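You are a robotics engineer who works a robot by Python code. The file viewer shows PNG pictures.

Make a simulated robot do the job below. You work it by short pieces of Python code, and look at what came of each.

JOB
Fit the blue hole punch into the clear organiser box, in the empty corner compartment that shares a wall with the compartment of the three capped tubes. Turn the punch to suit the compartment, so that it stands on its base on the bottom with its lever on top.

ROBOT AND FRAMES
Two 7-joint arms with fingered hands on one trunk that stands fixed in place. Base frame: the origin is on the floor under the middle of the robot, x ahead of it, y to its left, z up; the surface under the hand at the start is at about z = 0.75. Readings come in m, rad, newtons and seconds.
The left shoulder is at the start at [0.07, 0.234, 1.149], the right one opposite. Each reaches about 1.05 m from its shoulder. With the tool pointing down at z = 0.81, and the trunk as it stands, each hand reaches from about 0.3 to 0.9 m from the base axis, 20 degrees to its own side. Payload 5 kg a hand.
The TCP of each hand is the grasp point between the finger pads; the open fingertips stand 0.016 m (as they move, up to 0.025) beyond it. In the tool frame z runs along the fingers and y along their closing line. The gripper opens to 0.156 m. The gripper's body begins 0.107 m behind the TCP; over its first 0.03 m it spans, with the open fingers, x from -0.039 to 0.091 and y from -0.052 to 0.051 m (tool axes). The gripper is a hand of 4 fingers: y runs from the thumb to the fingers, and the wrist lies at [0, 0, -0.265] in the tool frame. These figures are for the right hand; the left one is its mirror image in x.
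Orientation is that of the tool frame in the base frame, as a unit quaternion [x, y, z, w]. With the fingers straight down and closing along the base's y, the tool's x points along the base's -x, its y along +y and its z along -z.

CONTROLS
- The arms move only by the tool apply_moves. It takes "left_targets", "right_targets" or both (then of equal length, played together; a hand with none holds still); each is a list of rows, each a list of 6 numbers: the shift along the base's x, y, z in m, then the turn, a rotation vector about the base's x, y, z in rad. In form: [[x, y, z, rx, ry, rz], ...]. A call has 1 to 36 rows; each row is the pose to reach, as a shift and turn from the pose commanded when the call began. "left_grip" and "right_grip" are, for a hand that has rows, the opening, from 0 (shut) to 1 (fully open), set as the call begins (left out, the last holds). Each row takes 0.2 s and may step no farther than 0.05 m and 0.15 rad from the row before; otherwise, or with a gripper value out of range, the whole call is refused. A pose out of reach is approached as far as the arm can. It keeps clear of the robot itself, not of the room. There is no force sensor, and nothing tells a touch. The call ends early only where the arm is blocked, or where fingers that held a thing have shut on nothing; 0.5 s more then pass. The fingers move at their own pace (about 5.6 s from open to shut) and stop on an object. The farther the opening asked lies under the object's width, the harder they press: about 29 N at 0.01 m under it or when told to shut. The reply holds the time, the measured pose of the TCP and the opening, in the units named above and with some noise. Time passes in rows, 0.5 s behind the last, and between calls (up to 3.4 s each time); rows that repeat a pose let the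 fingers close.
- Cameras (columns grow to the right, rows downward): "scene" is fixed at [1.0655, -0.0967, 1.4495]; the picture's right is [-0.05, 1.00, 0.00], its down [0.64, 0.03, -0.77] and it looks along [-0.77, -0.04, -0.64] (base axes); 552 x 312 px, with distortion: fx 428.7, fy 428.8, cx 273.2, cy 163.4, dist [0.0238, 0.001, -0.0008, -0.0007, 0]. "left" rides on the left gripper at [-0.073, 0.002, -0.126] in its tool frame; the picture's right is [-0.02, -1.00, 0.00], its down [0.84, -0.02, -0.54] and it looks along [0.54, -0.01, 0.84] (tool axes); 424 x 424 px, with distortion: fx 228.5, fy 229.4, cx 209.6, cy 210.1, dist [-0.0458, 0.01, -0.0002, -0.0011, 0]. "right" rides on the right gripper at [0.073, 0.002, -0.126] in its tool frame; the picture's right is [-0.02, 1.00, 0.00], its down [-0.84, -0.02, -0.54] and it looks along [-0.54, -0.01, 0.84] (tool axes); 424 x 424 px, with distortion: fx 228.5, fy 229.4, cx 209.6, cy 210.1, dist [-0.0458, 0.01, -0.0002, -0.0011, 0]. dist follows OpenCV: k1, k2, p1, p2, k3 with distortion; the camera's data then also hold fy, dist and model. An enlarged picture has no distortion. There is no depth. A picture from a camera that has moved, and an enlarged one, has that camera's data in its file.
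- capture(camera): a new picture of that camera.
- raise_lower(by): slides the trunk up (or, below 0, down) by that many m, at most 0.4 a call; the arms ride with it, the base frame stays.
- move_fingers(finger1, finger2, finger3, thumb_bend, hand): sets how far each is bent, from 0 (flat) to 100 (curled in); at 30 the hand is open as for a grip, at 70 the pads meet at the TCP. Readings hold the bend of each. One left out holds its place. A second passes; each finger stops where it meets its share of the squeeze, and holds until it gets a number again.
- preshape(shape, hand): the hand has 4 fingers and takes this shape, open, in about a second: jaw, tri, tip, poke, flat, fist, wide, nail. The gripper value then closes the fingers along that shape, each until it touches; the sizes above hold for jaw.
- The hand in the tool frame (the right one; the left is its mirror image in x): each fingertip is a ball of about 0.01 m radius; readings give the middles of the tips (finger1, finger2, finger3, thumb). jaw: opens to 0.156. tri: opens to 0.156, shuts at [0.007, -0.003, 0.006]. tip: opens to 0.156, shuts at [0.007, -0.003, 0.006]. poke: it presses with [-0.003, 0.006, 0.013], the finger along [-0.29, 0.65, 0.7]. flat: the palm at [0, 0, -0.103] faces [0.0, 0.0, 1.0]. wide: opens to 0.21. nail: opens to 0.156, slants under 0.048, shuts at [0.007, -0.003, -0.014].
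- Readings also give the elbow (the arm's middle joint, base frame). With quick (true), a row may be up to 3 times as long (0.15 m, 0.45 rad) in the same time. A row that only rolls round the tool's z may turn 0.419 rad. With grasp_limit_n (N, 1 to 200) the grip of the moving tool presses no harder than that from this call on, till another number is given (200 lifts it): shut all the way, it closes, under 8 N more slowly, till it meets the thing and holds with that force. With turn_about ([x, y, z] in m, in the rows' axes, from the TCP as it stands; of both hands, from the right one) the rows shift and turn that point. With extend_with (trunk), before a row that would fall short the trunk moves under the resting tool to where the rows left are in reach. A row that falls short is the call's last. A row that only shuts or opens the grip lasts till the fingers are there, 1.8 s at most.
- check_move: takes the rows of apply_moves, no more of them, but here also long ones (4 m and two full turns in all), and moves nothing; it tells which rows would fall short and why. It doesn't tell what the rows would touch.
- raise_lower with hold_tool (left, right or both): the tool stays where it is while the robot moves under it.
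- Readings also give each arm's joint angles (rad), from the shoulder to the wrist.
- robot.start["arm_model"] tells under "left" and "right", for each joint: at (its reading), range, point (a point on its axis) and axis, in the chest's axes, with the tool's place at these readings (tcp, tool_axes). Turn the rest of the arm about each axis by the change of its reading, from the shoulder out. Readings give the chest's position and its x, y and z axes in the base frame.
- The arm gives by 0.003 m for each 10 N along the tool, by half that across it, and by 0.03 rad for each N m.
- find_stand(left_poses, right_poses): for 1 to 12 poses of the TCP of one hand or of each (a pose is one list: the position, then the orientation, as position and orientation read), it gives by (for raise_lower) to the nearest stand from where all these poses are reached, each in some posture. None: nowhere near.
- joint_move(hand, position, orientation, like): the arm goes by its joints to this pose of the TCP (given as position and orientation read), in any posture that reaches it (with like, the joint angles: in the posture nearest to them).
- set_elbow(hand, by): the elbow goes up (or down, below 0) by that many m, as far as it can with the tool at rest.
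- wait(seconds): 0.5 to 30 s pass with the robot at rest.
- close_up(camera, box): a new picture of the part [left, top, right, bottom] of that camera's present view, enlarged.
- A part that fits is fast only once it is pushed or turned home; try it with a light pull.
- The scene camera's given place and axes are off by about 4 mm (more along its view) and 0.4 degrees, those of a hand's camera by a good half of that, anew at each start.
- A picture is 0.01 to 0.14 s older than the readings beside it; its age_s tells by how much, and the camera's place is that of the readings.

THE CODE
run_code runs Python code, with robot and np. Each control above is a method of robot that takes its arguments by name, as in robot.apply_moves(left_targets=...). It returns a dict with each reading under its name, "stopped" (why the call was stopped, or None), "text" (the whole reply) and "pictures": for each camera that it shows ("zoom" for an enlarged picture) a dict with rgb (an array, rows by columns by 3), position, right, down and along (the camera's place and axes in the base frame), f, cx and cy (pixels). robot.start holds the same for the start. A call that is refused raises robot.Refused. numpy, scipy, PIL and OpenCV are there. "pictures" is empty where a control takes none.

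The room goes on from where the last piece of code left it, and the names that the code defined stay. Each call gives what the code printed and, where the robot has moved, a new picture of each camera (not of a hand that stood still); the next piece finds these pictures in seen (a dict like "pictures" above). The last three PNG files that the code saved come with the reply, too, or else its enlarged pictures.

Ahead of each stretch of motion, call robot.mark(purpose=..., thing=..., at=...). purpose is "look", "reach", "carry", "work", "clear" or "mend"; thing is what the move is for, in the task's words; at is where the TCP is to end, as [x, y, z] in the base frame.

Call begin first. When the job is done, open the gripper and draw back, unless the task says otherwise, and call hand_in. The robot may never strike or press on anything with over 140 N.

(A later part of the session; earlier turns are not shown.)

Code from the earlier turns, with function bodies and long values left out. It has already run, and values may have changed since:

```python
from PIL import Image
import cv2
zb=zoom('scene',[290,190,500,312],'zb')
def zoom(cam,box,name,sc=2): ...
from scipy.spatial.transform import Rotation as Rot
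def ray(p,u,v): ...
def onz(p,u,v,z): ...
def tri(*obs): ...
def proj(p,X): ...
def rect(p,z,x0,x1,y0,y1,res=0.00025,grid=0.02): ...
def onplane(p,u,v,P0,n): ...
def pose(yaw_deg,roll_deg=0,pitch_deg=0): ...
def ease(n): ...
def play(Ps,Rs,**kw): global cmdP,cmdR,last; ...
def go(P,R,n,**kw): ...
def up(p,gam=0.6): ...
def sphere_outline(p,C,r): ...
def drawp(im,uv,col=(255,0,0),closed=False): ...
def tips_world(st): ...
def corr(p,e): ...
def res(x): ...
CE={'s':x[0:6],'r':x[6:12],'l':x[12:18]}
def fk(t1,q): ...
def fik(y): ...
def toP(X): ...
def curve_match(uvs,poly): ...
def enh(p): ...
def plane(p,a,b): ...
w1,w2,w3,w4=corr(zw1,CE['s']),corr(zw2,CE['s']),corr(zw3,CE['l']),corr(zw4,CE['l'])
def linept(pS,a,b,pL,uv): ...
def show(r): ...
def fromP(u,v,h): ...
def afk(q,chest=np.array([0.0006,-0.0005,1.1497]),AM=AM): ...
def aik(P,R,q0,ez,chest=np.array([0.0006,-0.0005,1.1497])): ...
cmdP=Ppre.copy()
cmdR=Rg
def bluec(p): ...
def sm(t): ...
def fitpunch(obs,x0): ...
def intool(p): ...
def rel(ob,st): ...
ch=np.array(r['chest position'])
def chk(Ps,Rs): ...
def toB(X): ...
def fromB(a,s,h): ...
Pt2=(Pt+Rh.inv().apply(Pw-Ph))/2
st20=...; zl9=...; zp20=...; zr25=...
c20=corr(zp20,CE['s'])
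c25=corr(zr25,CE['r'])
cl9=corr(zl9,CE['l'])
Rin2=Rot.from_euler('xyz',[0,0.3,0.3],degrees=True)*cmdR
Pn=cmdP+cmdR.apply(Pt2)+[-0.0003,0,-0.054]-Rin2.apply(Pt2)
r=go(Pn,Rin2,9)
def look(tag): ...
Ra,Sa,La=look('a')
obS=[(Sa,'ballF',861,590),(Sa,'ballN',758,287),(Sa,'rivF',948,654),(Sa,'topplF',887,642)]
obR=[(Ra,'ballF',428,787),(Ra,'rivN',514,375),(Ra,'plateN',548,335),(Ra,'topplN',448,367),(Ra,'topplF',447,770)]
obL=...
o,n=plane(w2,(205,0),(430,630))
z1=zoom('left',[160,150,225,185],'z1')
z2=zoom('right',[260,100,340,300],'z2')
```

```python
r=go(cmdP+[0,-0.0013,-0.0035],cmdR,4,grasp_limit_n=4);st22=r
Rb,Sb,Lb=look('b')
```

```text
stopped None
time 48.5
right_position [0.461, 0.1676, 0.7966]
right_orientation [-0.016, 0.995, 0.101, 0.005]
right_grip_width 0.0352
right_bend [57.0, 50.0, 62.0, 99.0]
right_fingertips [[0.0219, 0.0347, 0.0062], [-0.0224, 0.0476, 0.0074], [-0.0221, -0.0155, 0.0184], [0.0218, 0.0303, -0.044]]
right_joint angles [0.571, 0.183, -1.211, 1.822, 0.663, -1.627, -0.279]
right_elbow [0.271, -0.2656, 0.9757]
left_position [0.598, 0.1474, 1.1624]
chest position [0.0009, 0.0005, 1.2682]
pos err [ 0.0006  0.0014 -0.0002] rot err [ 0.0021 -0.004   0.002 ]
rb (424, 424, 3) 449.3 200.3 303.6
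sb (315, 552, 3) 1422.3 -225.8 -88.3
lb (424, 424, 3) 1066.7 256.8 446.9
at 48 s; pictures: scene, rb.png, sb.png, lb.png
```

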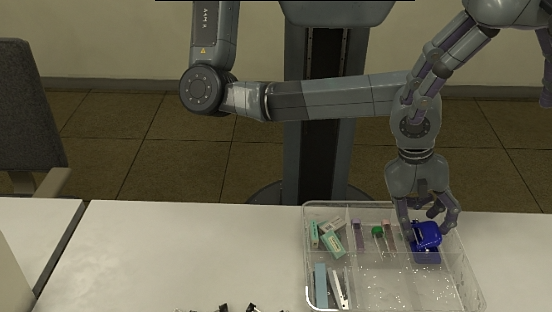

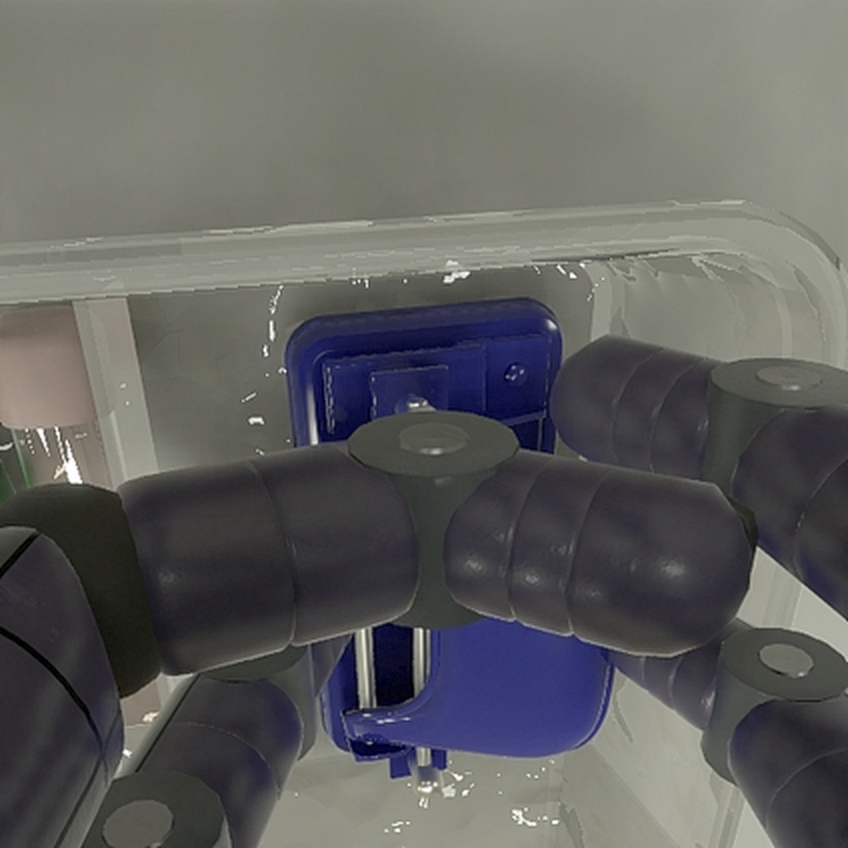

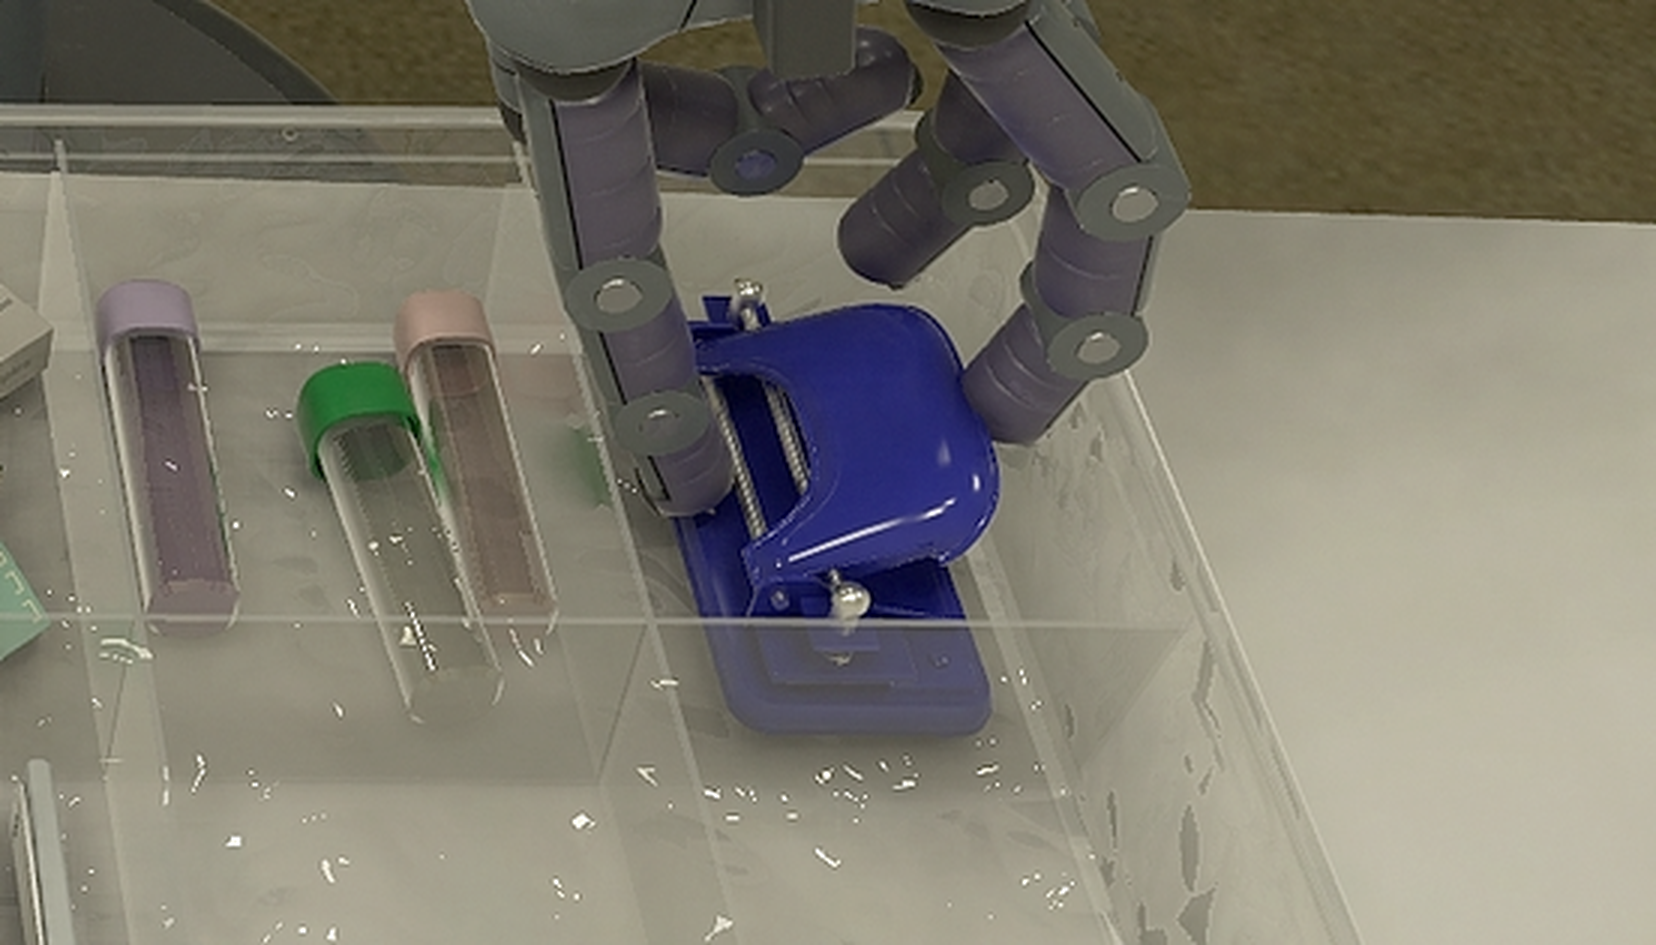

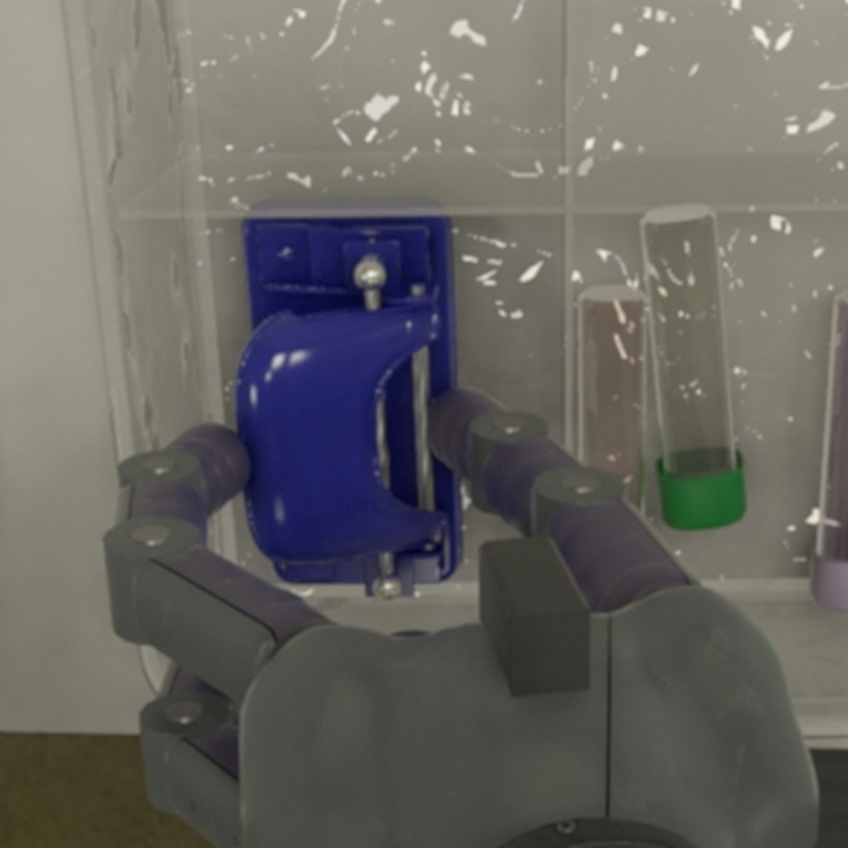

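```python
r=robot.move_fingers(finger2=49.5,hand='right');show(r);st23=r
Rc,Sc,Lc=look('c')
```

```text
stopped None
time 49.3
right_position [0.4609, 0.1674, 0.7967]
right_grip_width 0.0357
right_shape fingers
right_bend [57.0, 49.0, 63.0, 95.0]
right_fingertips [[0.0219, 0.0347, 0.0062], [-0.0223, 0.0492, 0.0088], [-0.0225, -0.0145, 0.0177], [0.0222, 0.0279, -0.0442]]
rc (424, 424, 3) 449.3 200.3 303.6
sc (315, 552, 3) 1422.3 -225.8 -88.3
lc (424, 424, 3) 1066.7 256.8 446.9
at 49 s; pictures: scene, rc.png, sc.png, lc.png
```

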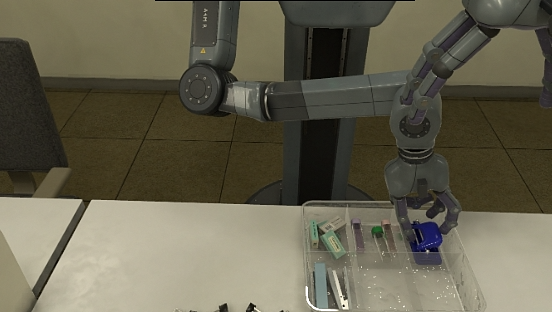

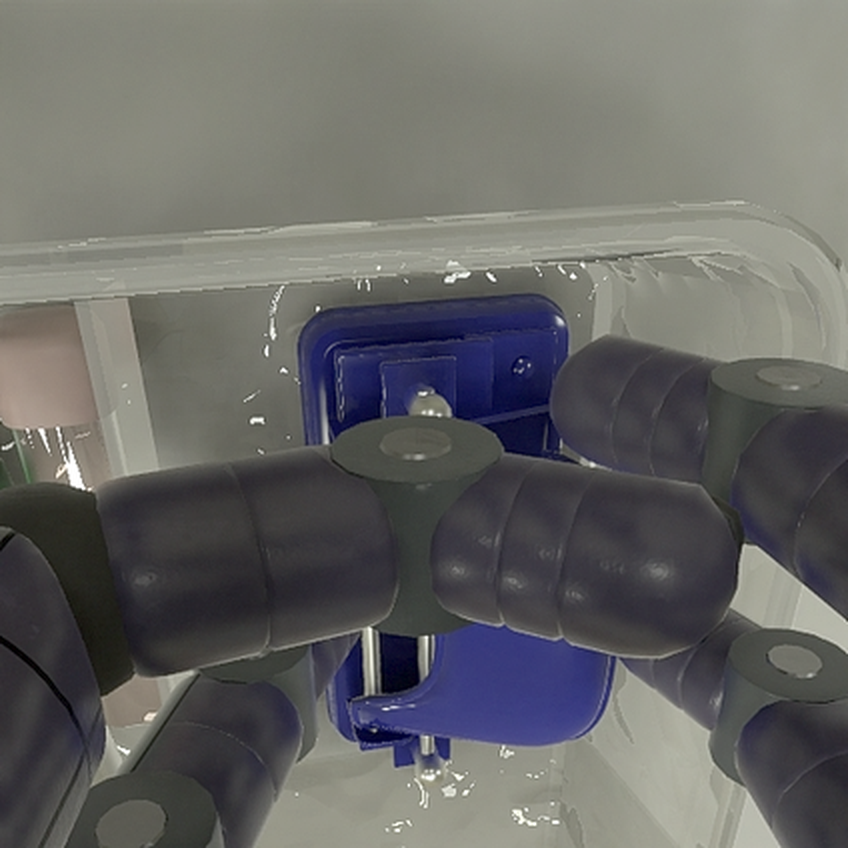

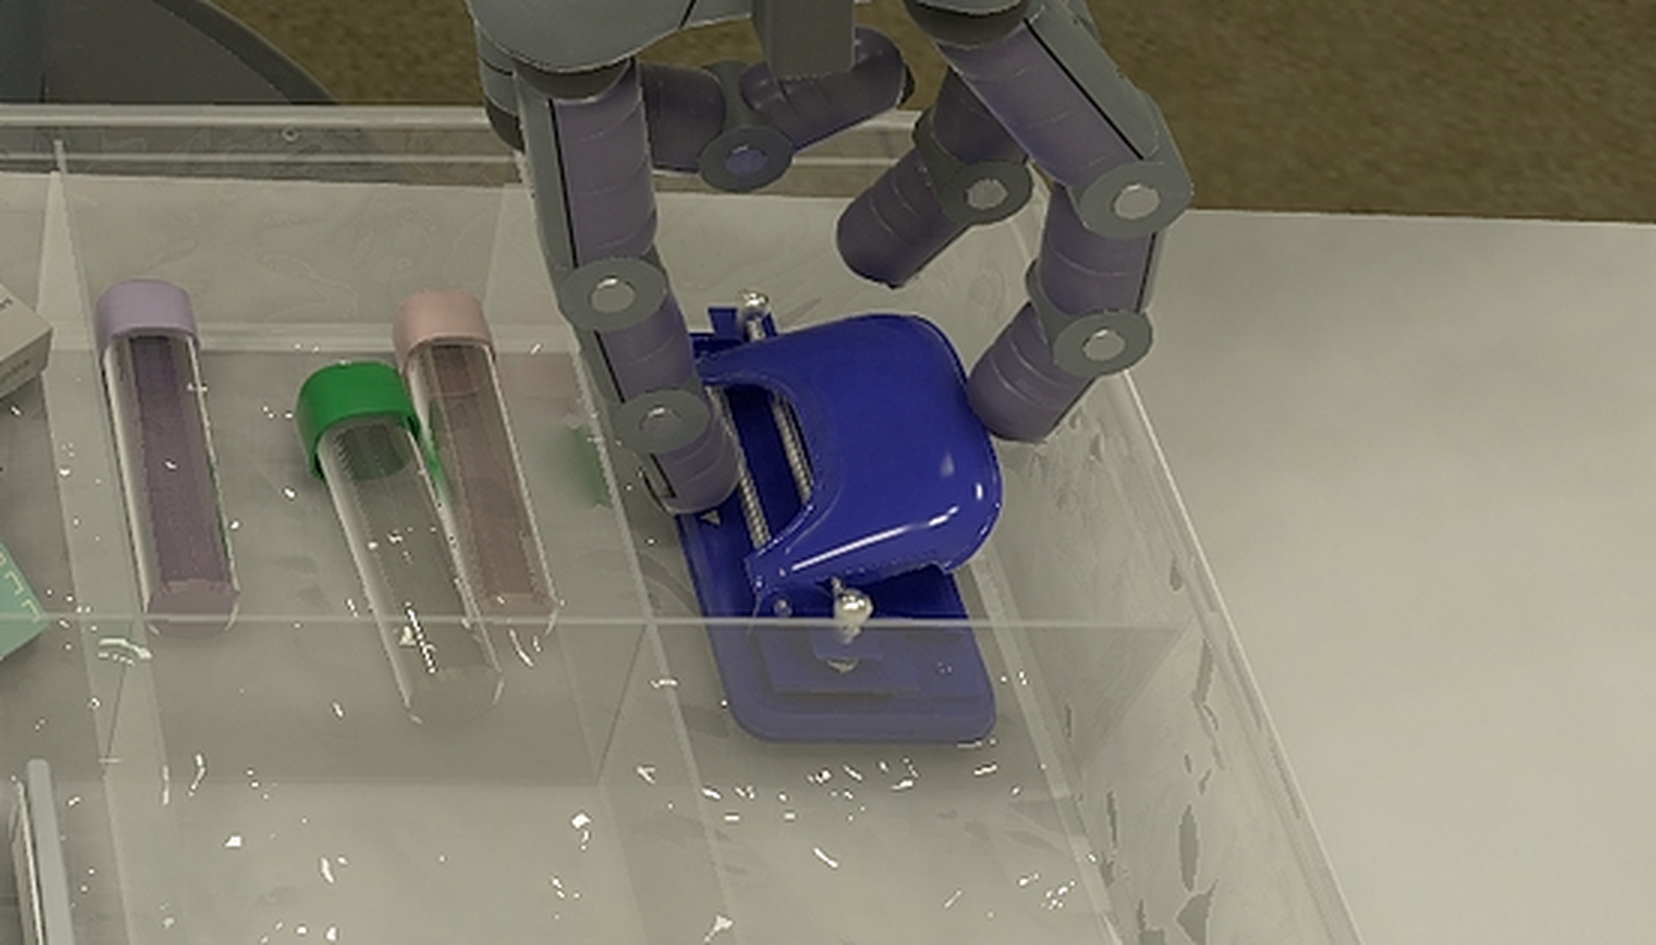

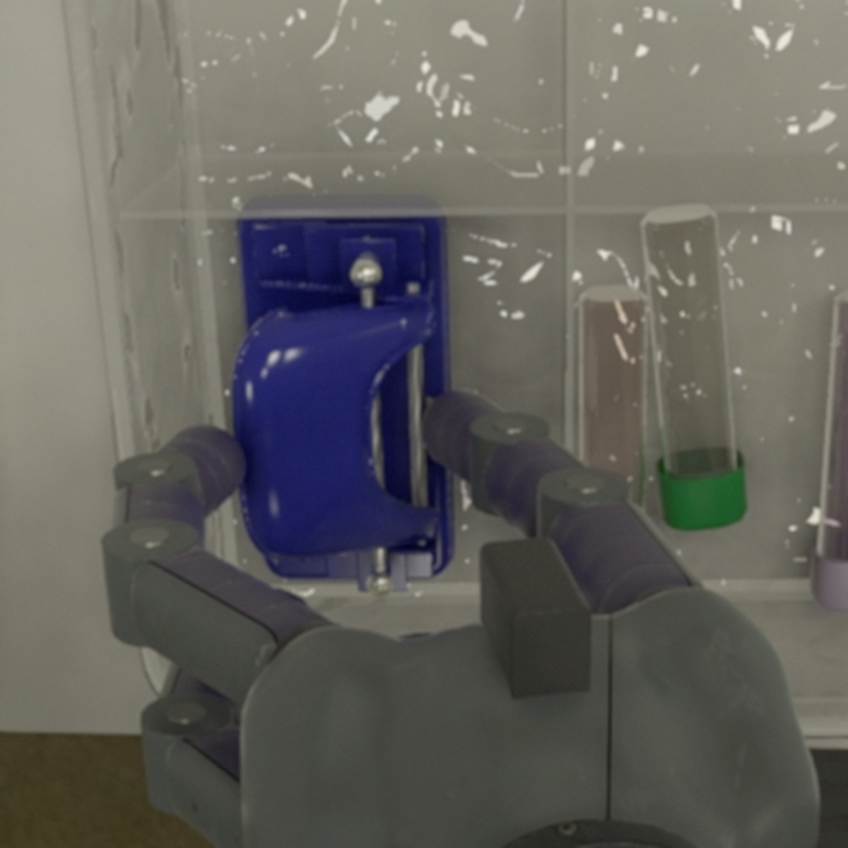

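```python
obS=[(Sc,'ballF',852,608),(Sc,'ballN',753,304),(Sc,'rivF',942,668),(Sc,'topplF',880,657)]
obR=[(Rc,'ballF',431,770),(Rc,'rivN',521,366),(Rc,'plateN',555,328),(Rc,'topplN',457,357),(Rc,'topplF',450,756)]
obL=[(Lc,'ballF',366,272),(Lc,'ballN',380,583),(Lc,'rivF',280,250),(Lc,'plateF',252,223),(Lc,'topplF',341,240),(Lc,'topplN',359,589)]
for o in (obS+obR,obL+obR):
    Pw,e,rm=fitpunch(o,np.r_[0.48,0.175,0.76,0,0,0]);print(toB(Pw),e,rm)
rel([(intool(Rc),)+o[1:] for o in obR],st23)
for nm,a,b in [('dip3',(659,421),(510,429)),('pip3',(612,294),(585,488)),('dip2',(1102,343),(155,470)),('pip2',(1134,201),(149,538))]:
    X,e_=tri((Sc,*a),(Lc,*b));print(nm,toB(X),e_)
print(toB(tips_world(st23)))
z1=zoom('left',[160,150,225,185],'z1');Image.fromarray(enh(z1)).save('z1.png')
z3=zoom('scene',[398,222,462,268],'z3',sc=3);Image.fromarray(up(z3,0.7)).save('z3.png')
```

```text
[-0.0012  0.0467  0.0003] [ 0.0729 -0.0278  1.5256] 0.483140878516494
[-0.0005  0.0467 -0.0002] [-0.0348 -0.0737  1.6841] 0.5304213504542211
in tool [-0.0223 -0.0008  0.0448] rms 0.15 world [0.4835 0.1762 0.753 ] [-1.5888  0.2575  1.7287]
[[-0.0008  0.0406  0.0463]
 [-0.0002 -0.0194  0.0233]]
dip3 [0.0077 0.012  0.0491] [0.0003, 0.0003]
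pip3 [ 0.0082 -0.0045  0.0866] [0.0001, 0.0001]
dip2 [0.008  0.0931 0.0731] [0.0002, 0.0002]
pip2 [0.0088 0.0887 0.1134] [0.0003, 0.0003]
[[-0.0439  0.0735  0.0457]
 [ 0.0004  0.088   0.0466]
 [ 0.0005  0.0273  0.0253]
 [-0.0449  0.0568  0.0938]]
z1 (424, 424, 3) 1483.4 323.3 488.4
z3 (315, 552, 3) 2939.6 -795.9 -400.9
at 49 s; pictures: z1.png, z3.png
```

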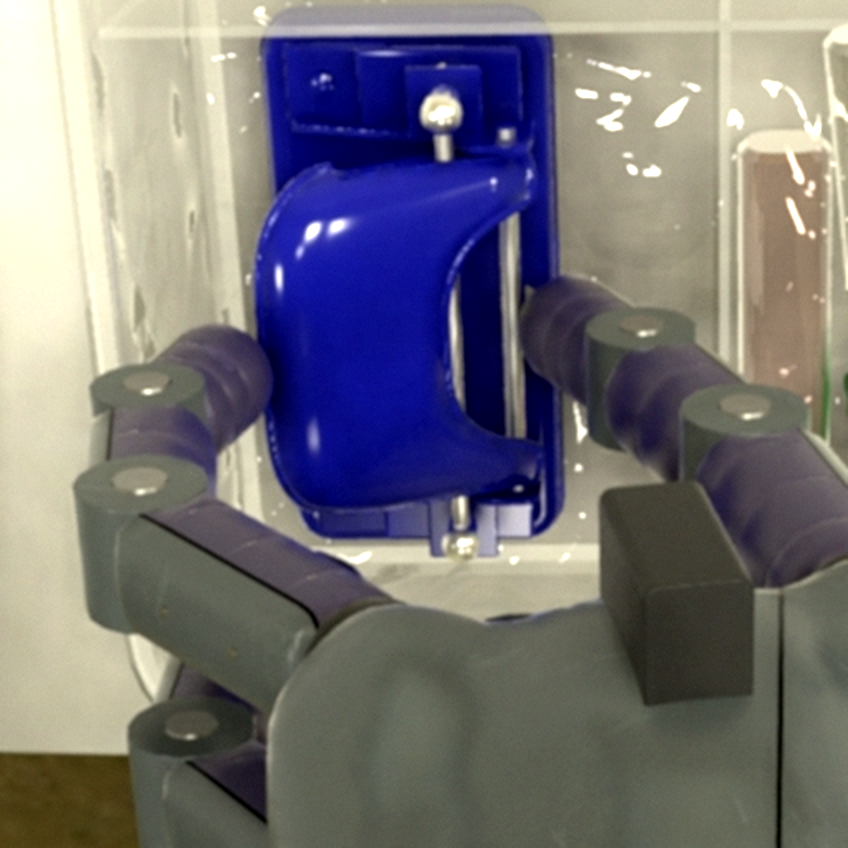

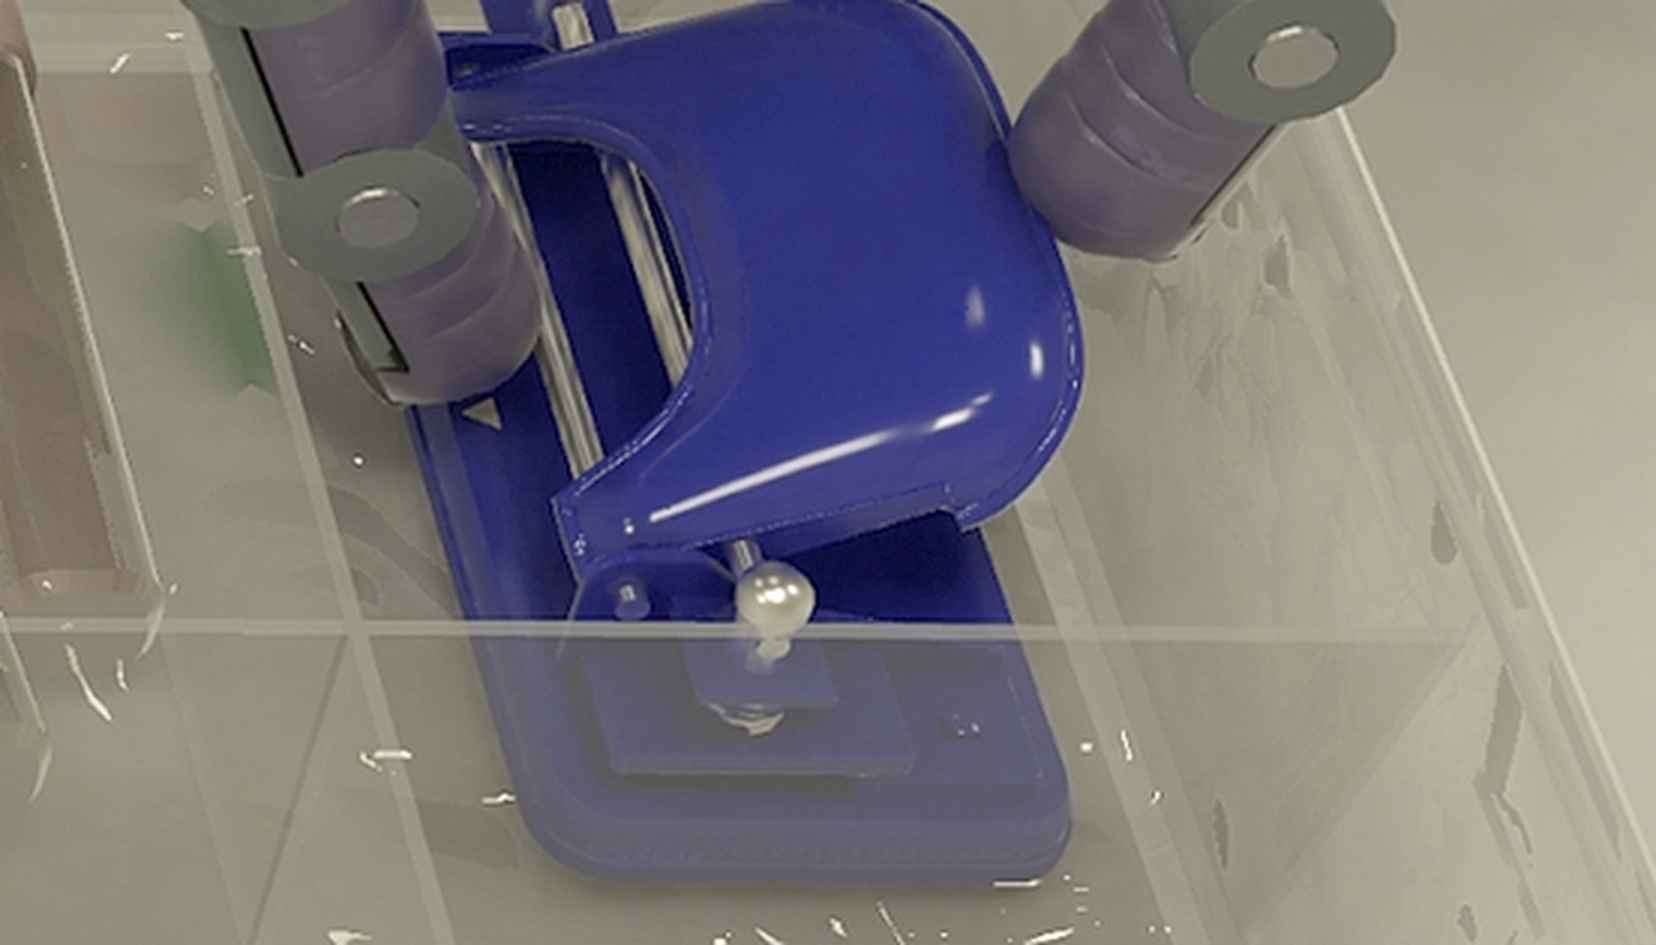

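```python
Pend=np.array([0.48,0.03,0.93]);Rend=pose(0,0)
robot.mark(purpose='clear',thing='blue hole punch',at=[float(v) for v in Pend])
dz=[0.002,0.006,0.014,0.028,0.046,0.066,0.085,0.102,0.115,0.124,0.130,0.133,Pend[2]-cmdP[2]]
aa=[0.002,0.006,0.012,0.018,0.025,0.06,0.16,0.33,0.53,0.72,0.88,0.97,1]
rv=(Rend*cmdR.inv()).as_rotvec()
Ps=[np.r_[cmdP[:2]+(Pend-cmdP)[:2]*a,cmdP[2]+z] for a,z in zip(aa,dz)];Rs=[Rot.from_rotvec(rv*a)*cmdR for a in aa]
q,c,el=aik(Pend,Rend,np.array(st23['right_joint angles']),1.0,ch);print(q)
if q[5]<-1.9:
    Rend=pose(0,11.5);Pend=np.array([0.48,0.03,0.90]);robot.mark(purpose='clear',thing='blue hole punch',at=[float(v) for v in Pend])
    dz=[0.002,0.006,0.014,0.028,0.046,0.064,0.079,0.090,0.097,0.101,0.1025,0.103,Pend[2]-cmdP[2]]
    rv=(Rend*cmdR.inv()).as_rotvec()
    Ps=[np.r_[cmdP[:2]+(Pend-cmdP)[:2]*a,cmdP[2]+z] for a,z in zip(aa,dz)];Rs=[Rot.from_rotvec(rv*a)*cmdR for a in aa]
    print(aik(Pend,Rend,q,1.0,ch)[0])
tx=chk(Ps,Rs);print(tx)
if tx.startswith('every row'):
    r=play(Ps,Rs,grasp_limit_n=200);st24=r
    Rd,Sd,Ld=look('d')
```

```text
[ 0.6271  0.2839 -0.9708  2.0845  0.7906 -2.1033 -0.2816]
[ 0.5582  0.4458 -0.942   2.156   0.8668 -1.8323 -0.3221]
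every row is in reach
right fingertips at the last pose, as now bent (base frame): [[0.458, 0.066, 0.901], [0.502, 0.08, 0.901], [0.502, 0.02, 0.88], [0.458, 0.049, 0.949]]
stopped None
time 52.4
right_position [0.4802, 0.03, 0.9003]
right_orientation [-0.002, 0.995, 0.1, 0.002]
right_grip_width 0.0343
right_bend [57.0, 49.0, 62.0, 97.0]
right_fingertips [[0.0219, 0.0347, 0.0062], [-0.022, 0.0498, 0.0085], [-0.0226, -0.0164, 0.0187], [0.0229, 0.0311, -0.0425]]
right_joint angles [0.642, 0.511, -1.018, 2.164, 0.935, -1.761, -0.276]
right_elbow [0.2744, -0.3778, 1.0248]
left_position [0.5978, 0.1473, 1.1624]
chest position [0.0007, 0.0004, 1.2683]
pos err [0.0002 0.     0.0003] rot err [-0.0004 -0.0044  0.0036]
rd (424, 424, 3) 449.3 200.3 303.6
sd (315, 552, 3) 1422.3 -225.8 -88.3
ld (424, 424, 3) 1066.7 256.8 446.9
at 52 s; pictures: scene, right, rd.png, sd.png, ld.png
```

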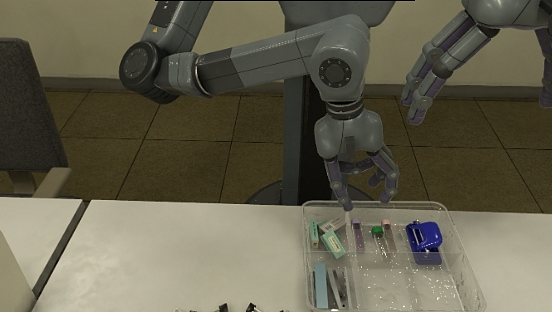

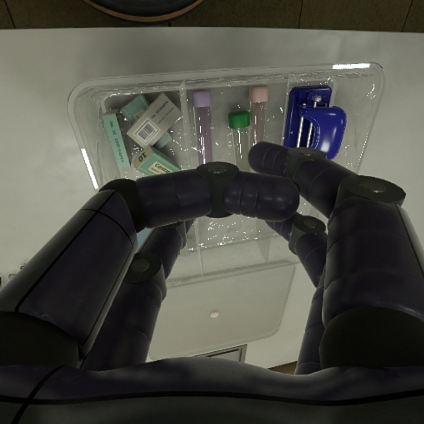

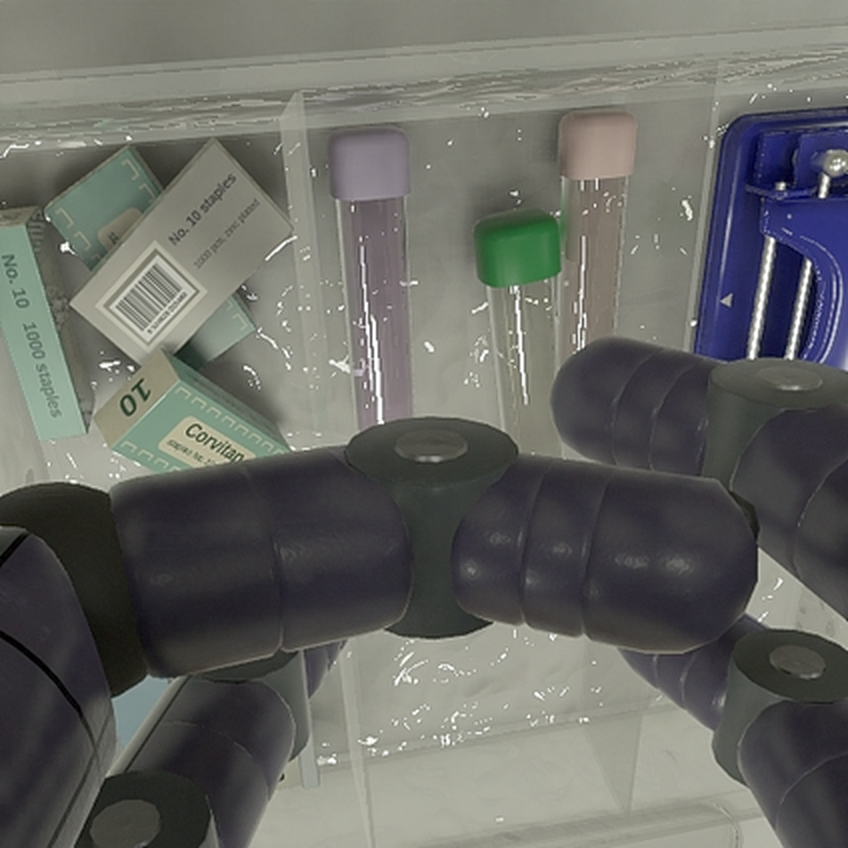

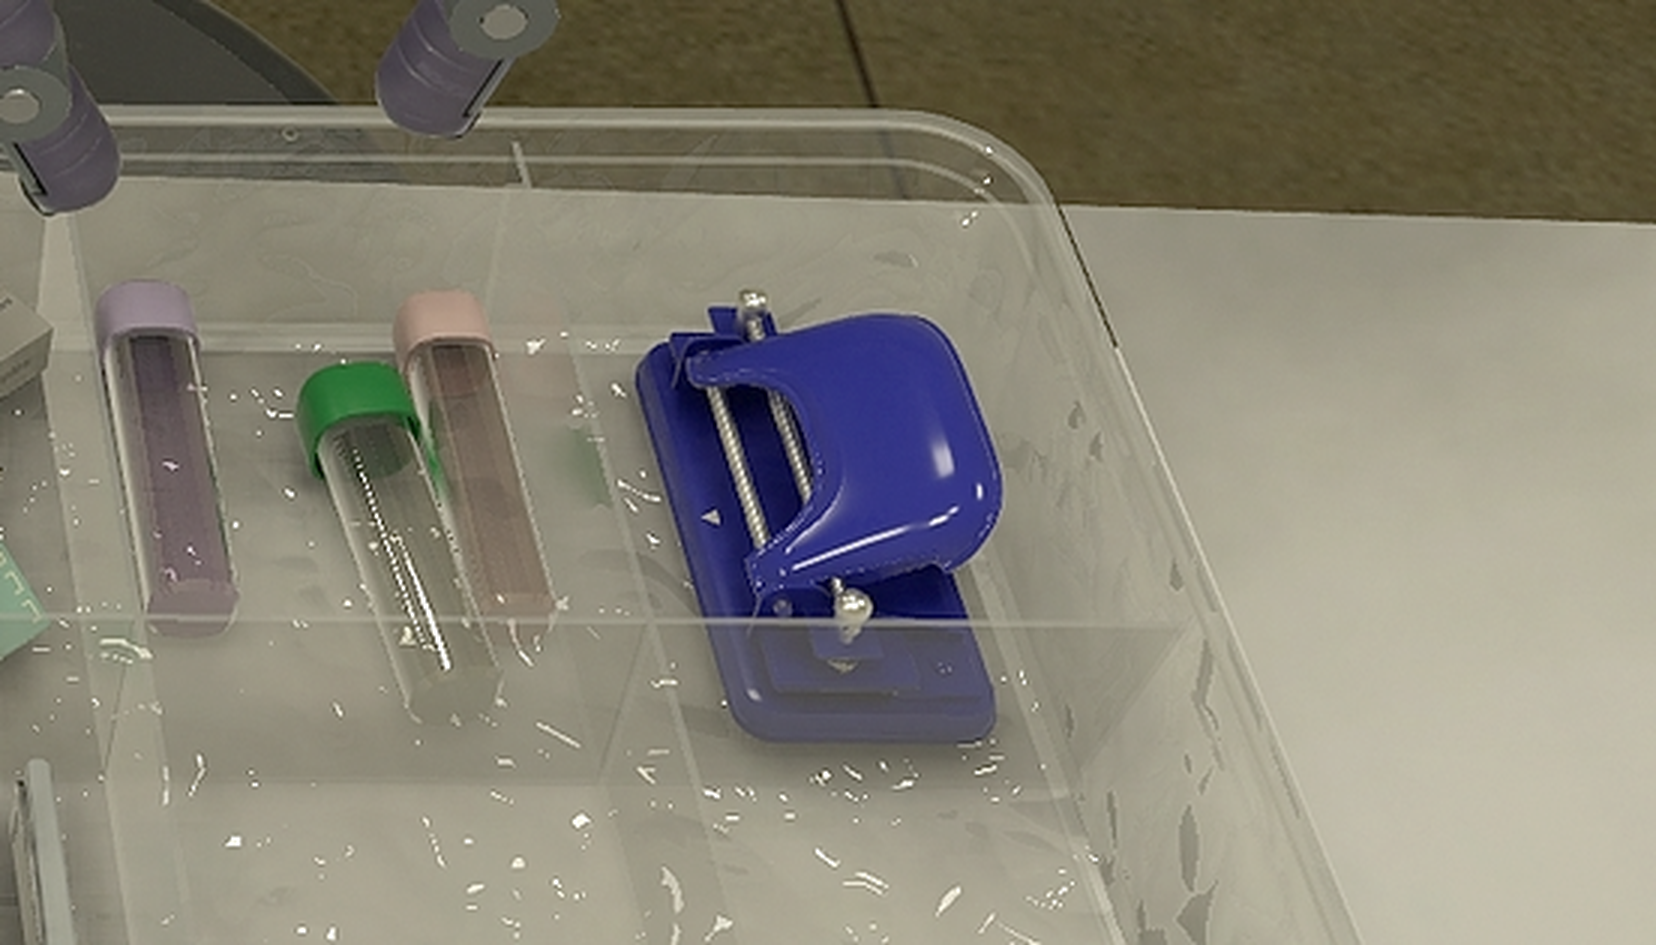

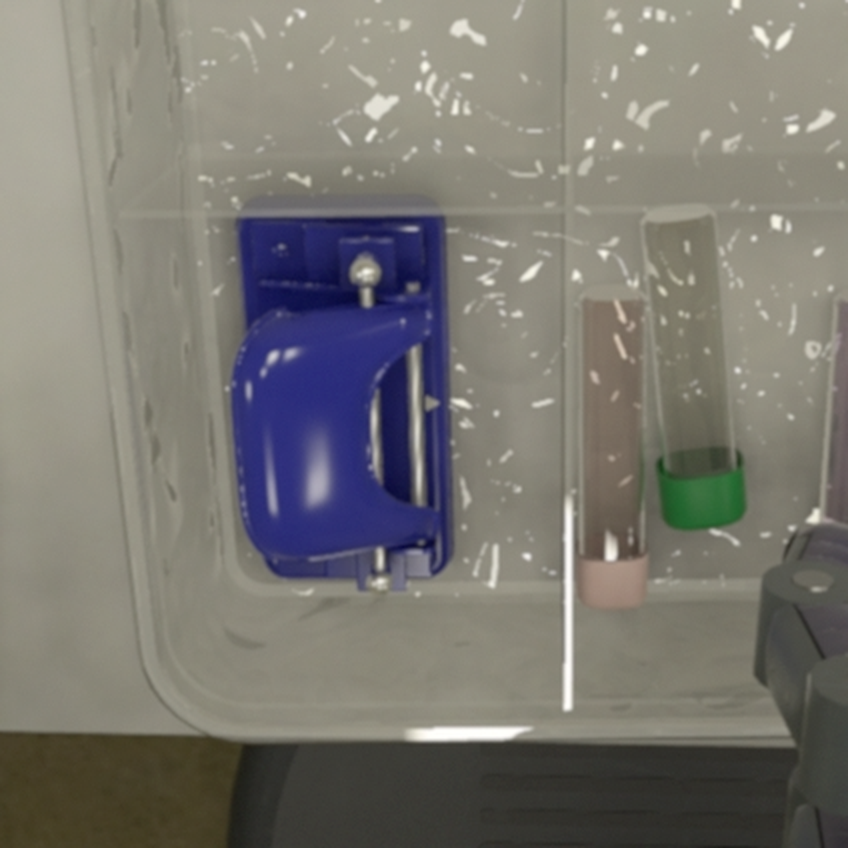

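```python
r=robot.preshape(shape='jaw',hand='right');show(r)
zf=zoom('scene',[290,190,500,312],'zfinal',sc=2)
zfr=zoom('right',[250,55,390,195],'zfinalr');Image.fromarray(up(zfr,0.7)).save('zfinalr.png')
print('box shift px',cv2.phaseCorrelate(zf['rgb'].mean(2)[70:,:290],zb['rgb'].mean(2)[70:,:290]))
```

```text
stopped None
time 53.3
right_position [0.4805, 0.0301, 0.9004]
right_grip_width 0.1455
right_shape jaw
right_bend [30.0, 30.0, 31.0, 33.0]
right_fingertips [[0.0215, 0.088, 0.0072], [-0.0222, 0.0878, 0.0062], [-0.0223, -0.0851, 0.0074], [0.0223, -0.0838, 0.0084]]
zfinal (315, 552, 3) 1107.0 -37.0 -68.5
zfinalr (424, 424, 3) 654.4 -116.1 464.3
box shift px ((0.06699922816696358, -0.024972527151973622), 0.5711797920230042)
at 53 s; pictures: scene, right, zfinal.png, zfinalr.png
```

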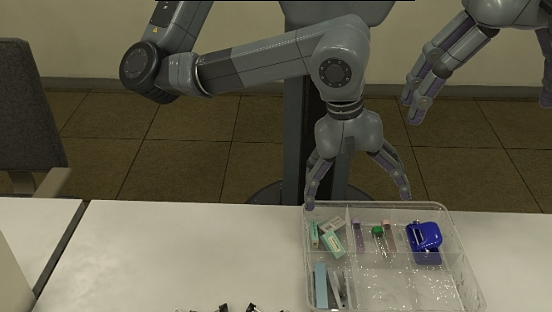

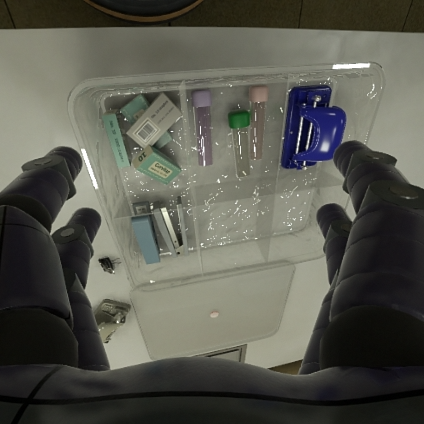

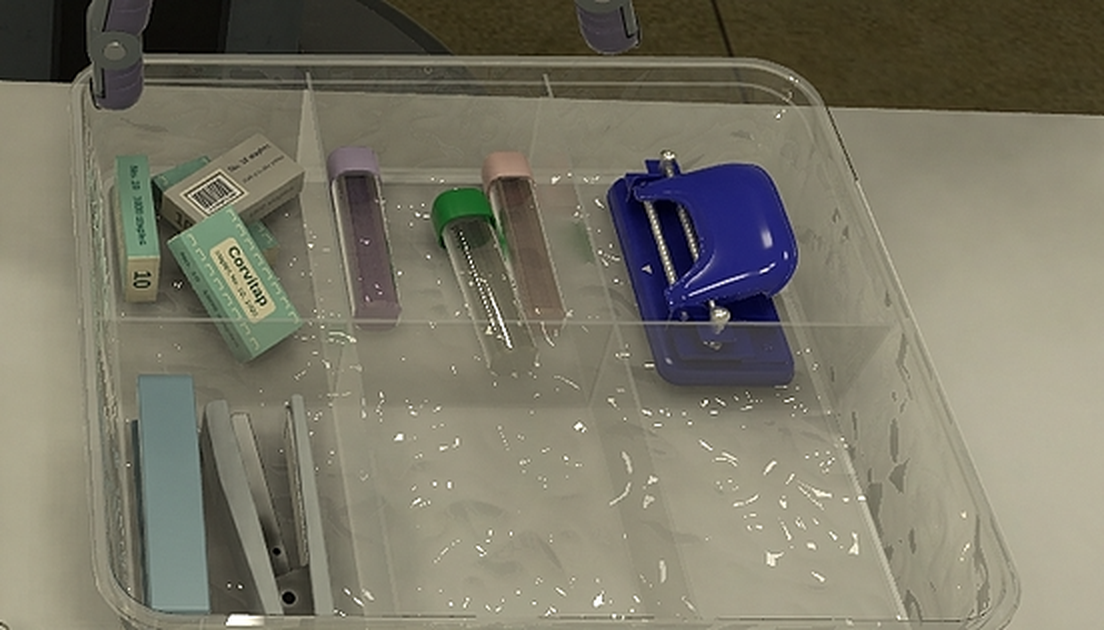

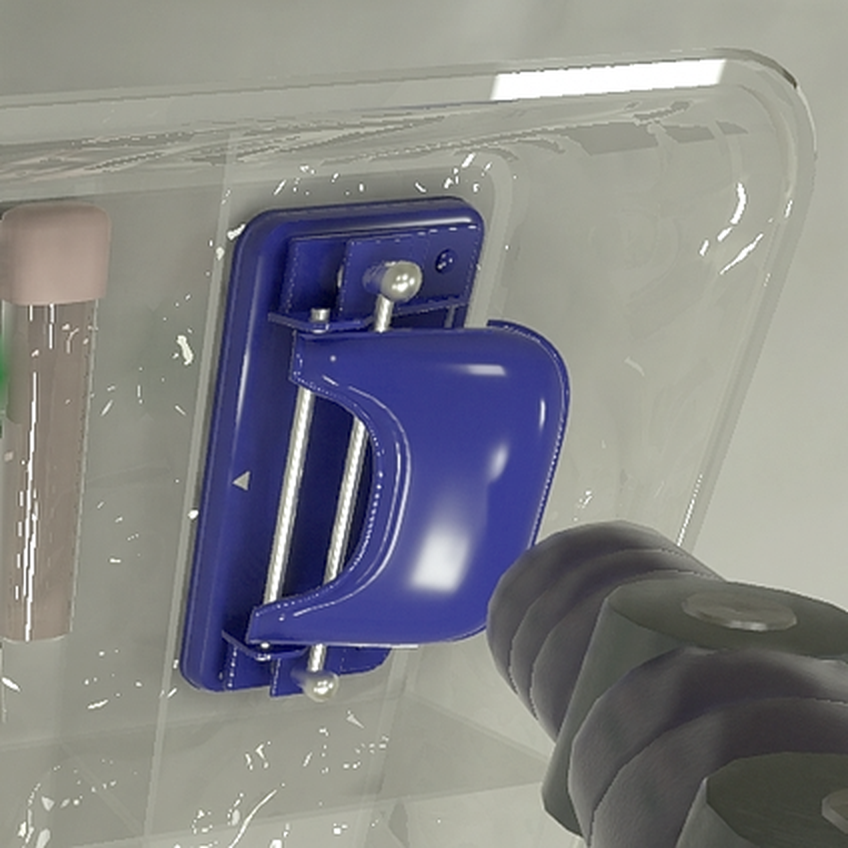

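Request:
hand_in()

```text
Handed in.
```

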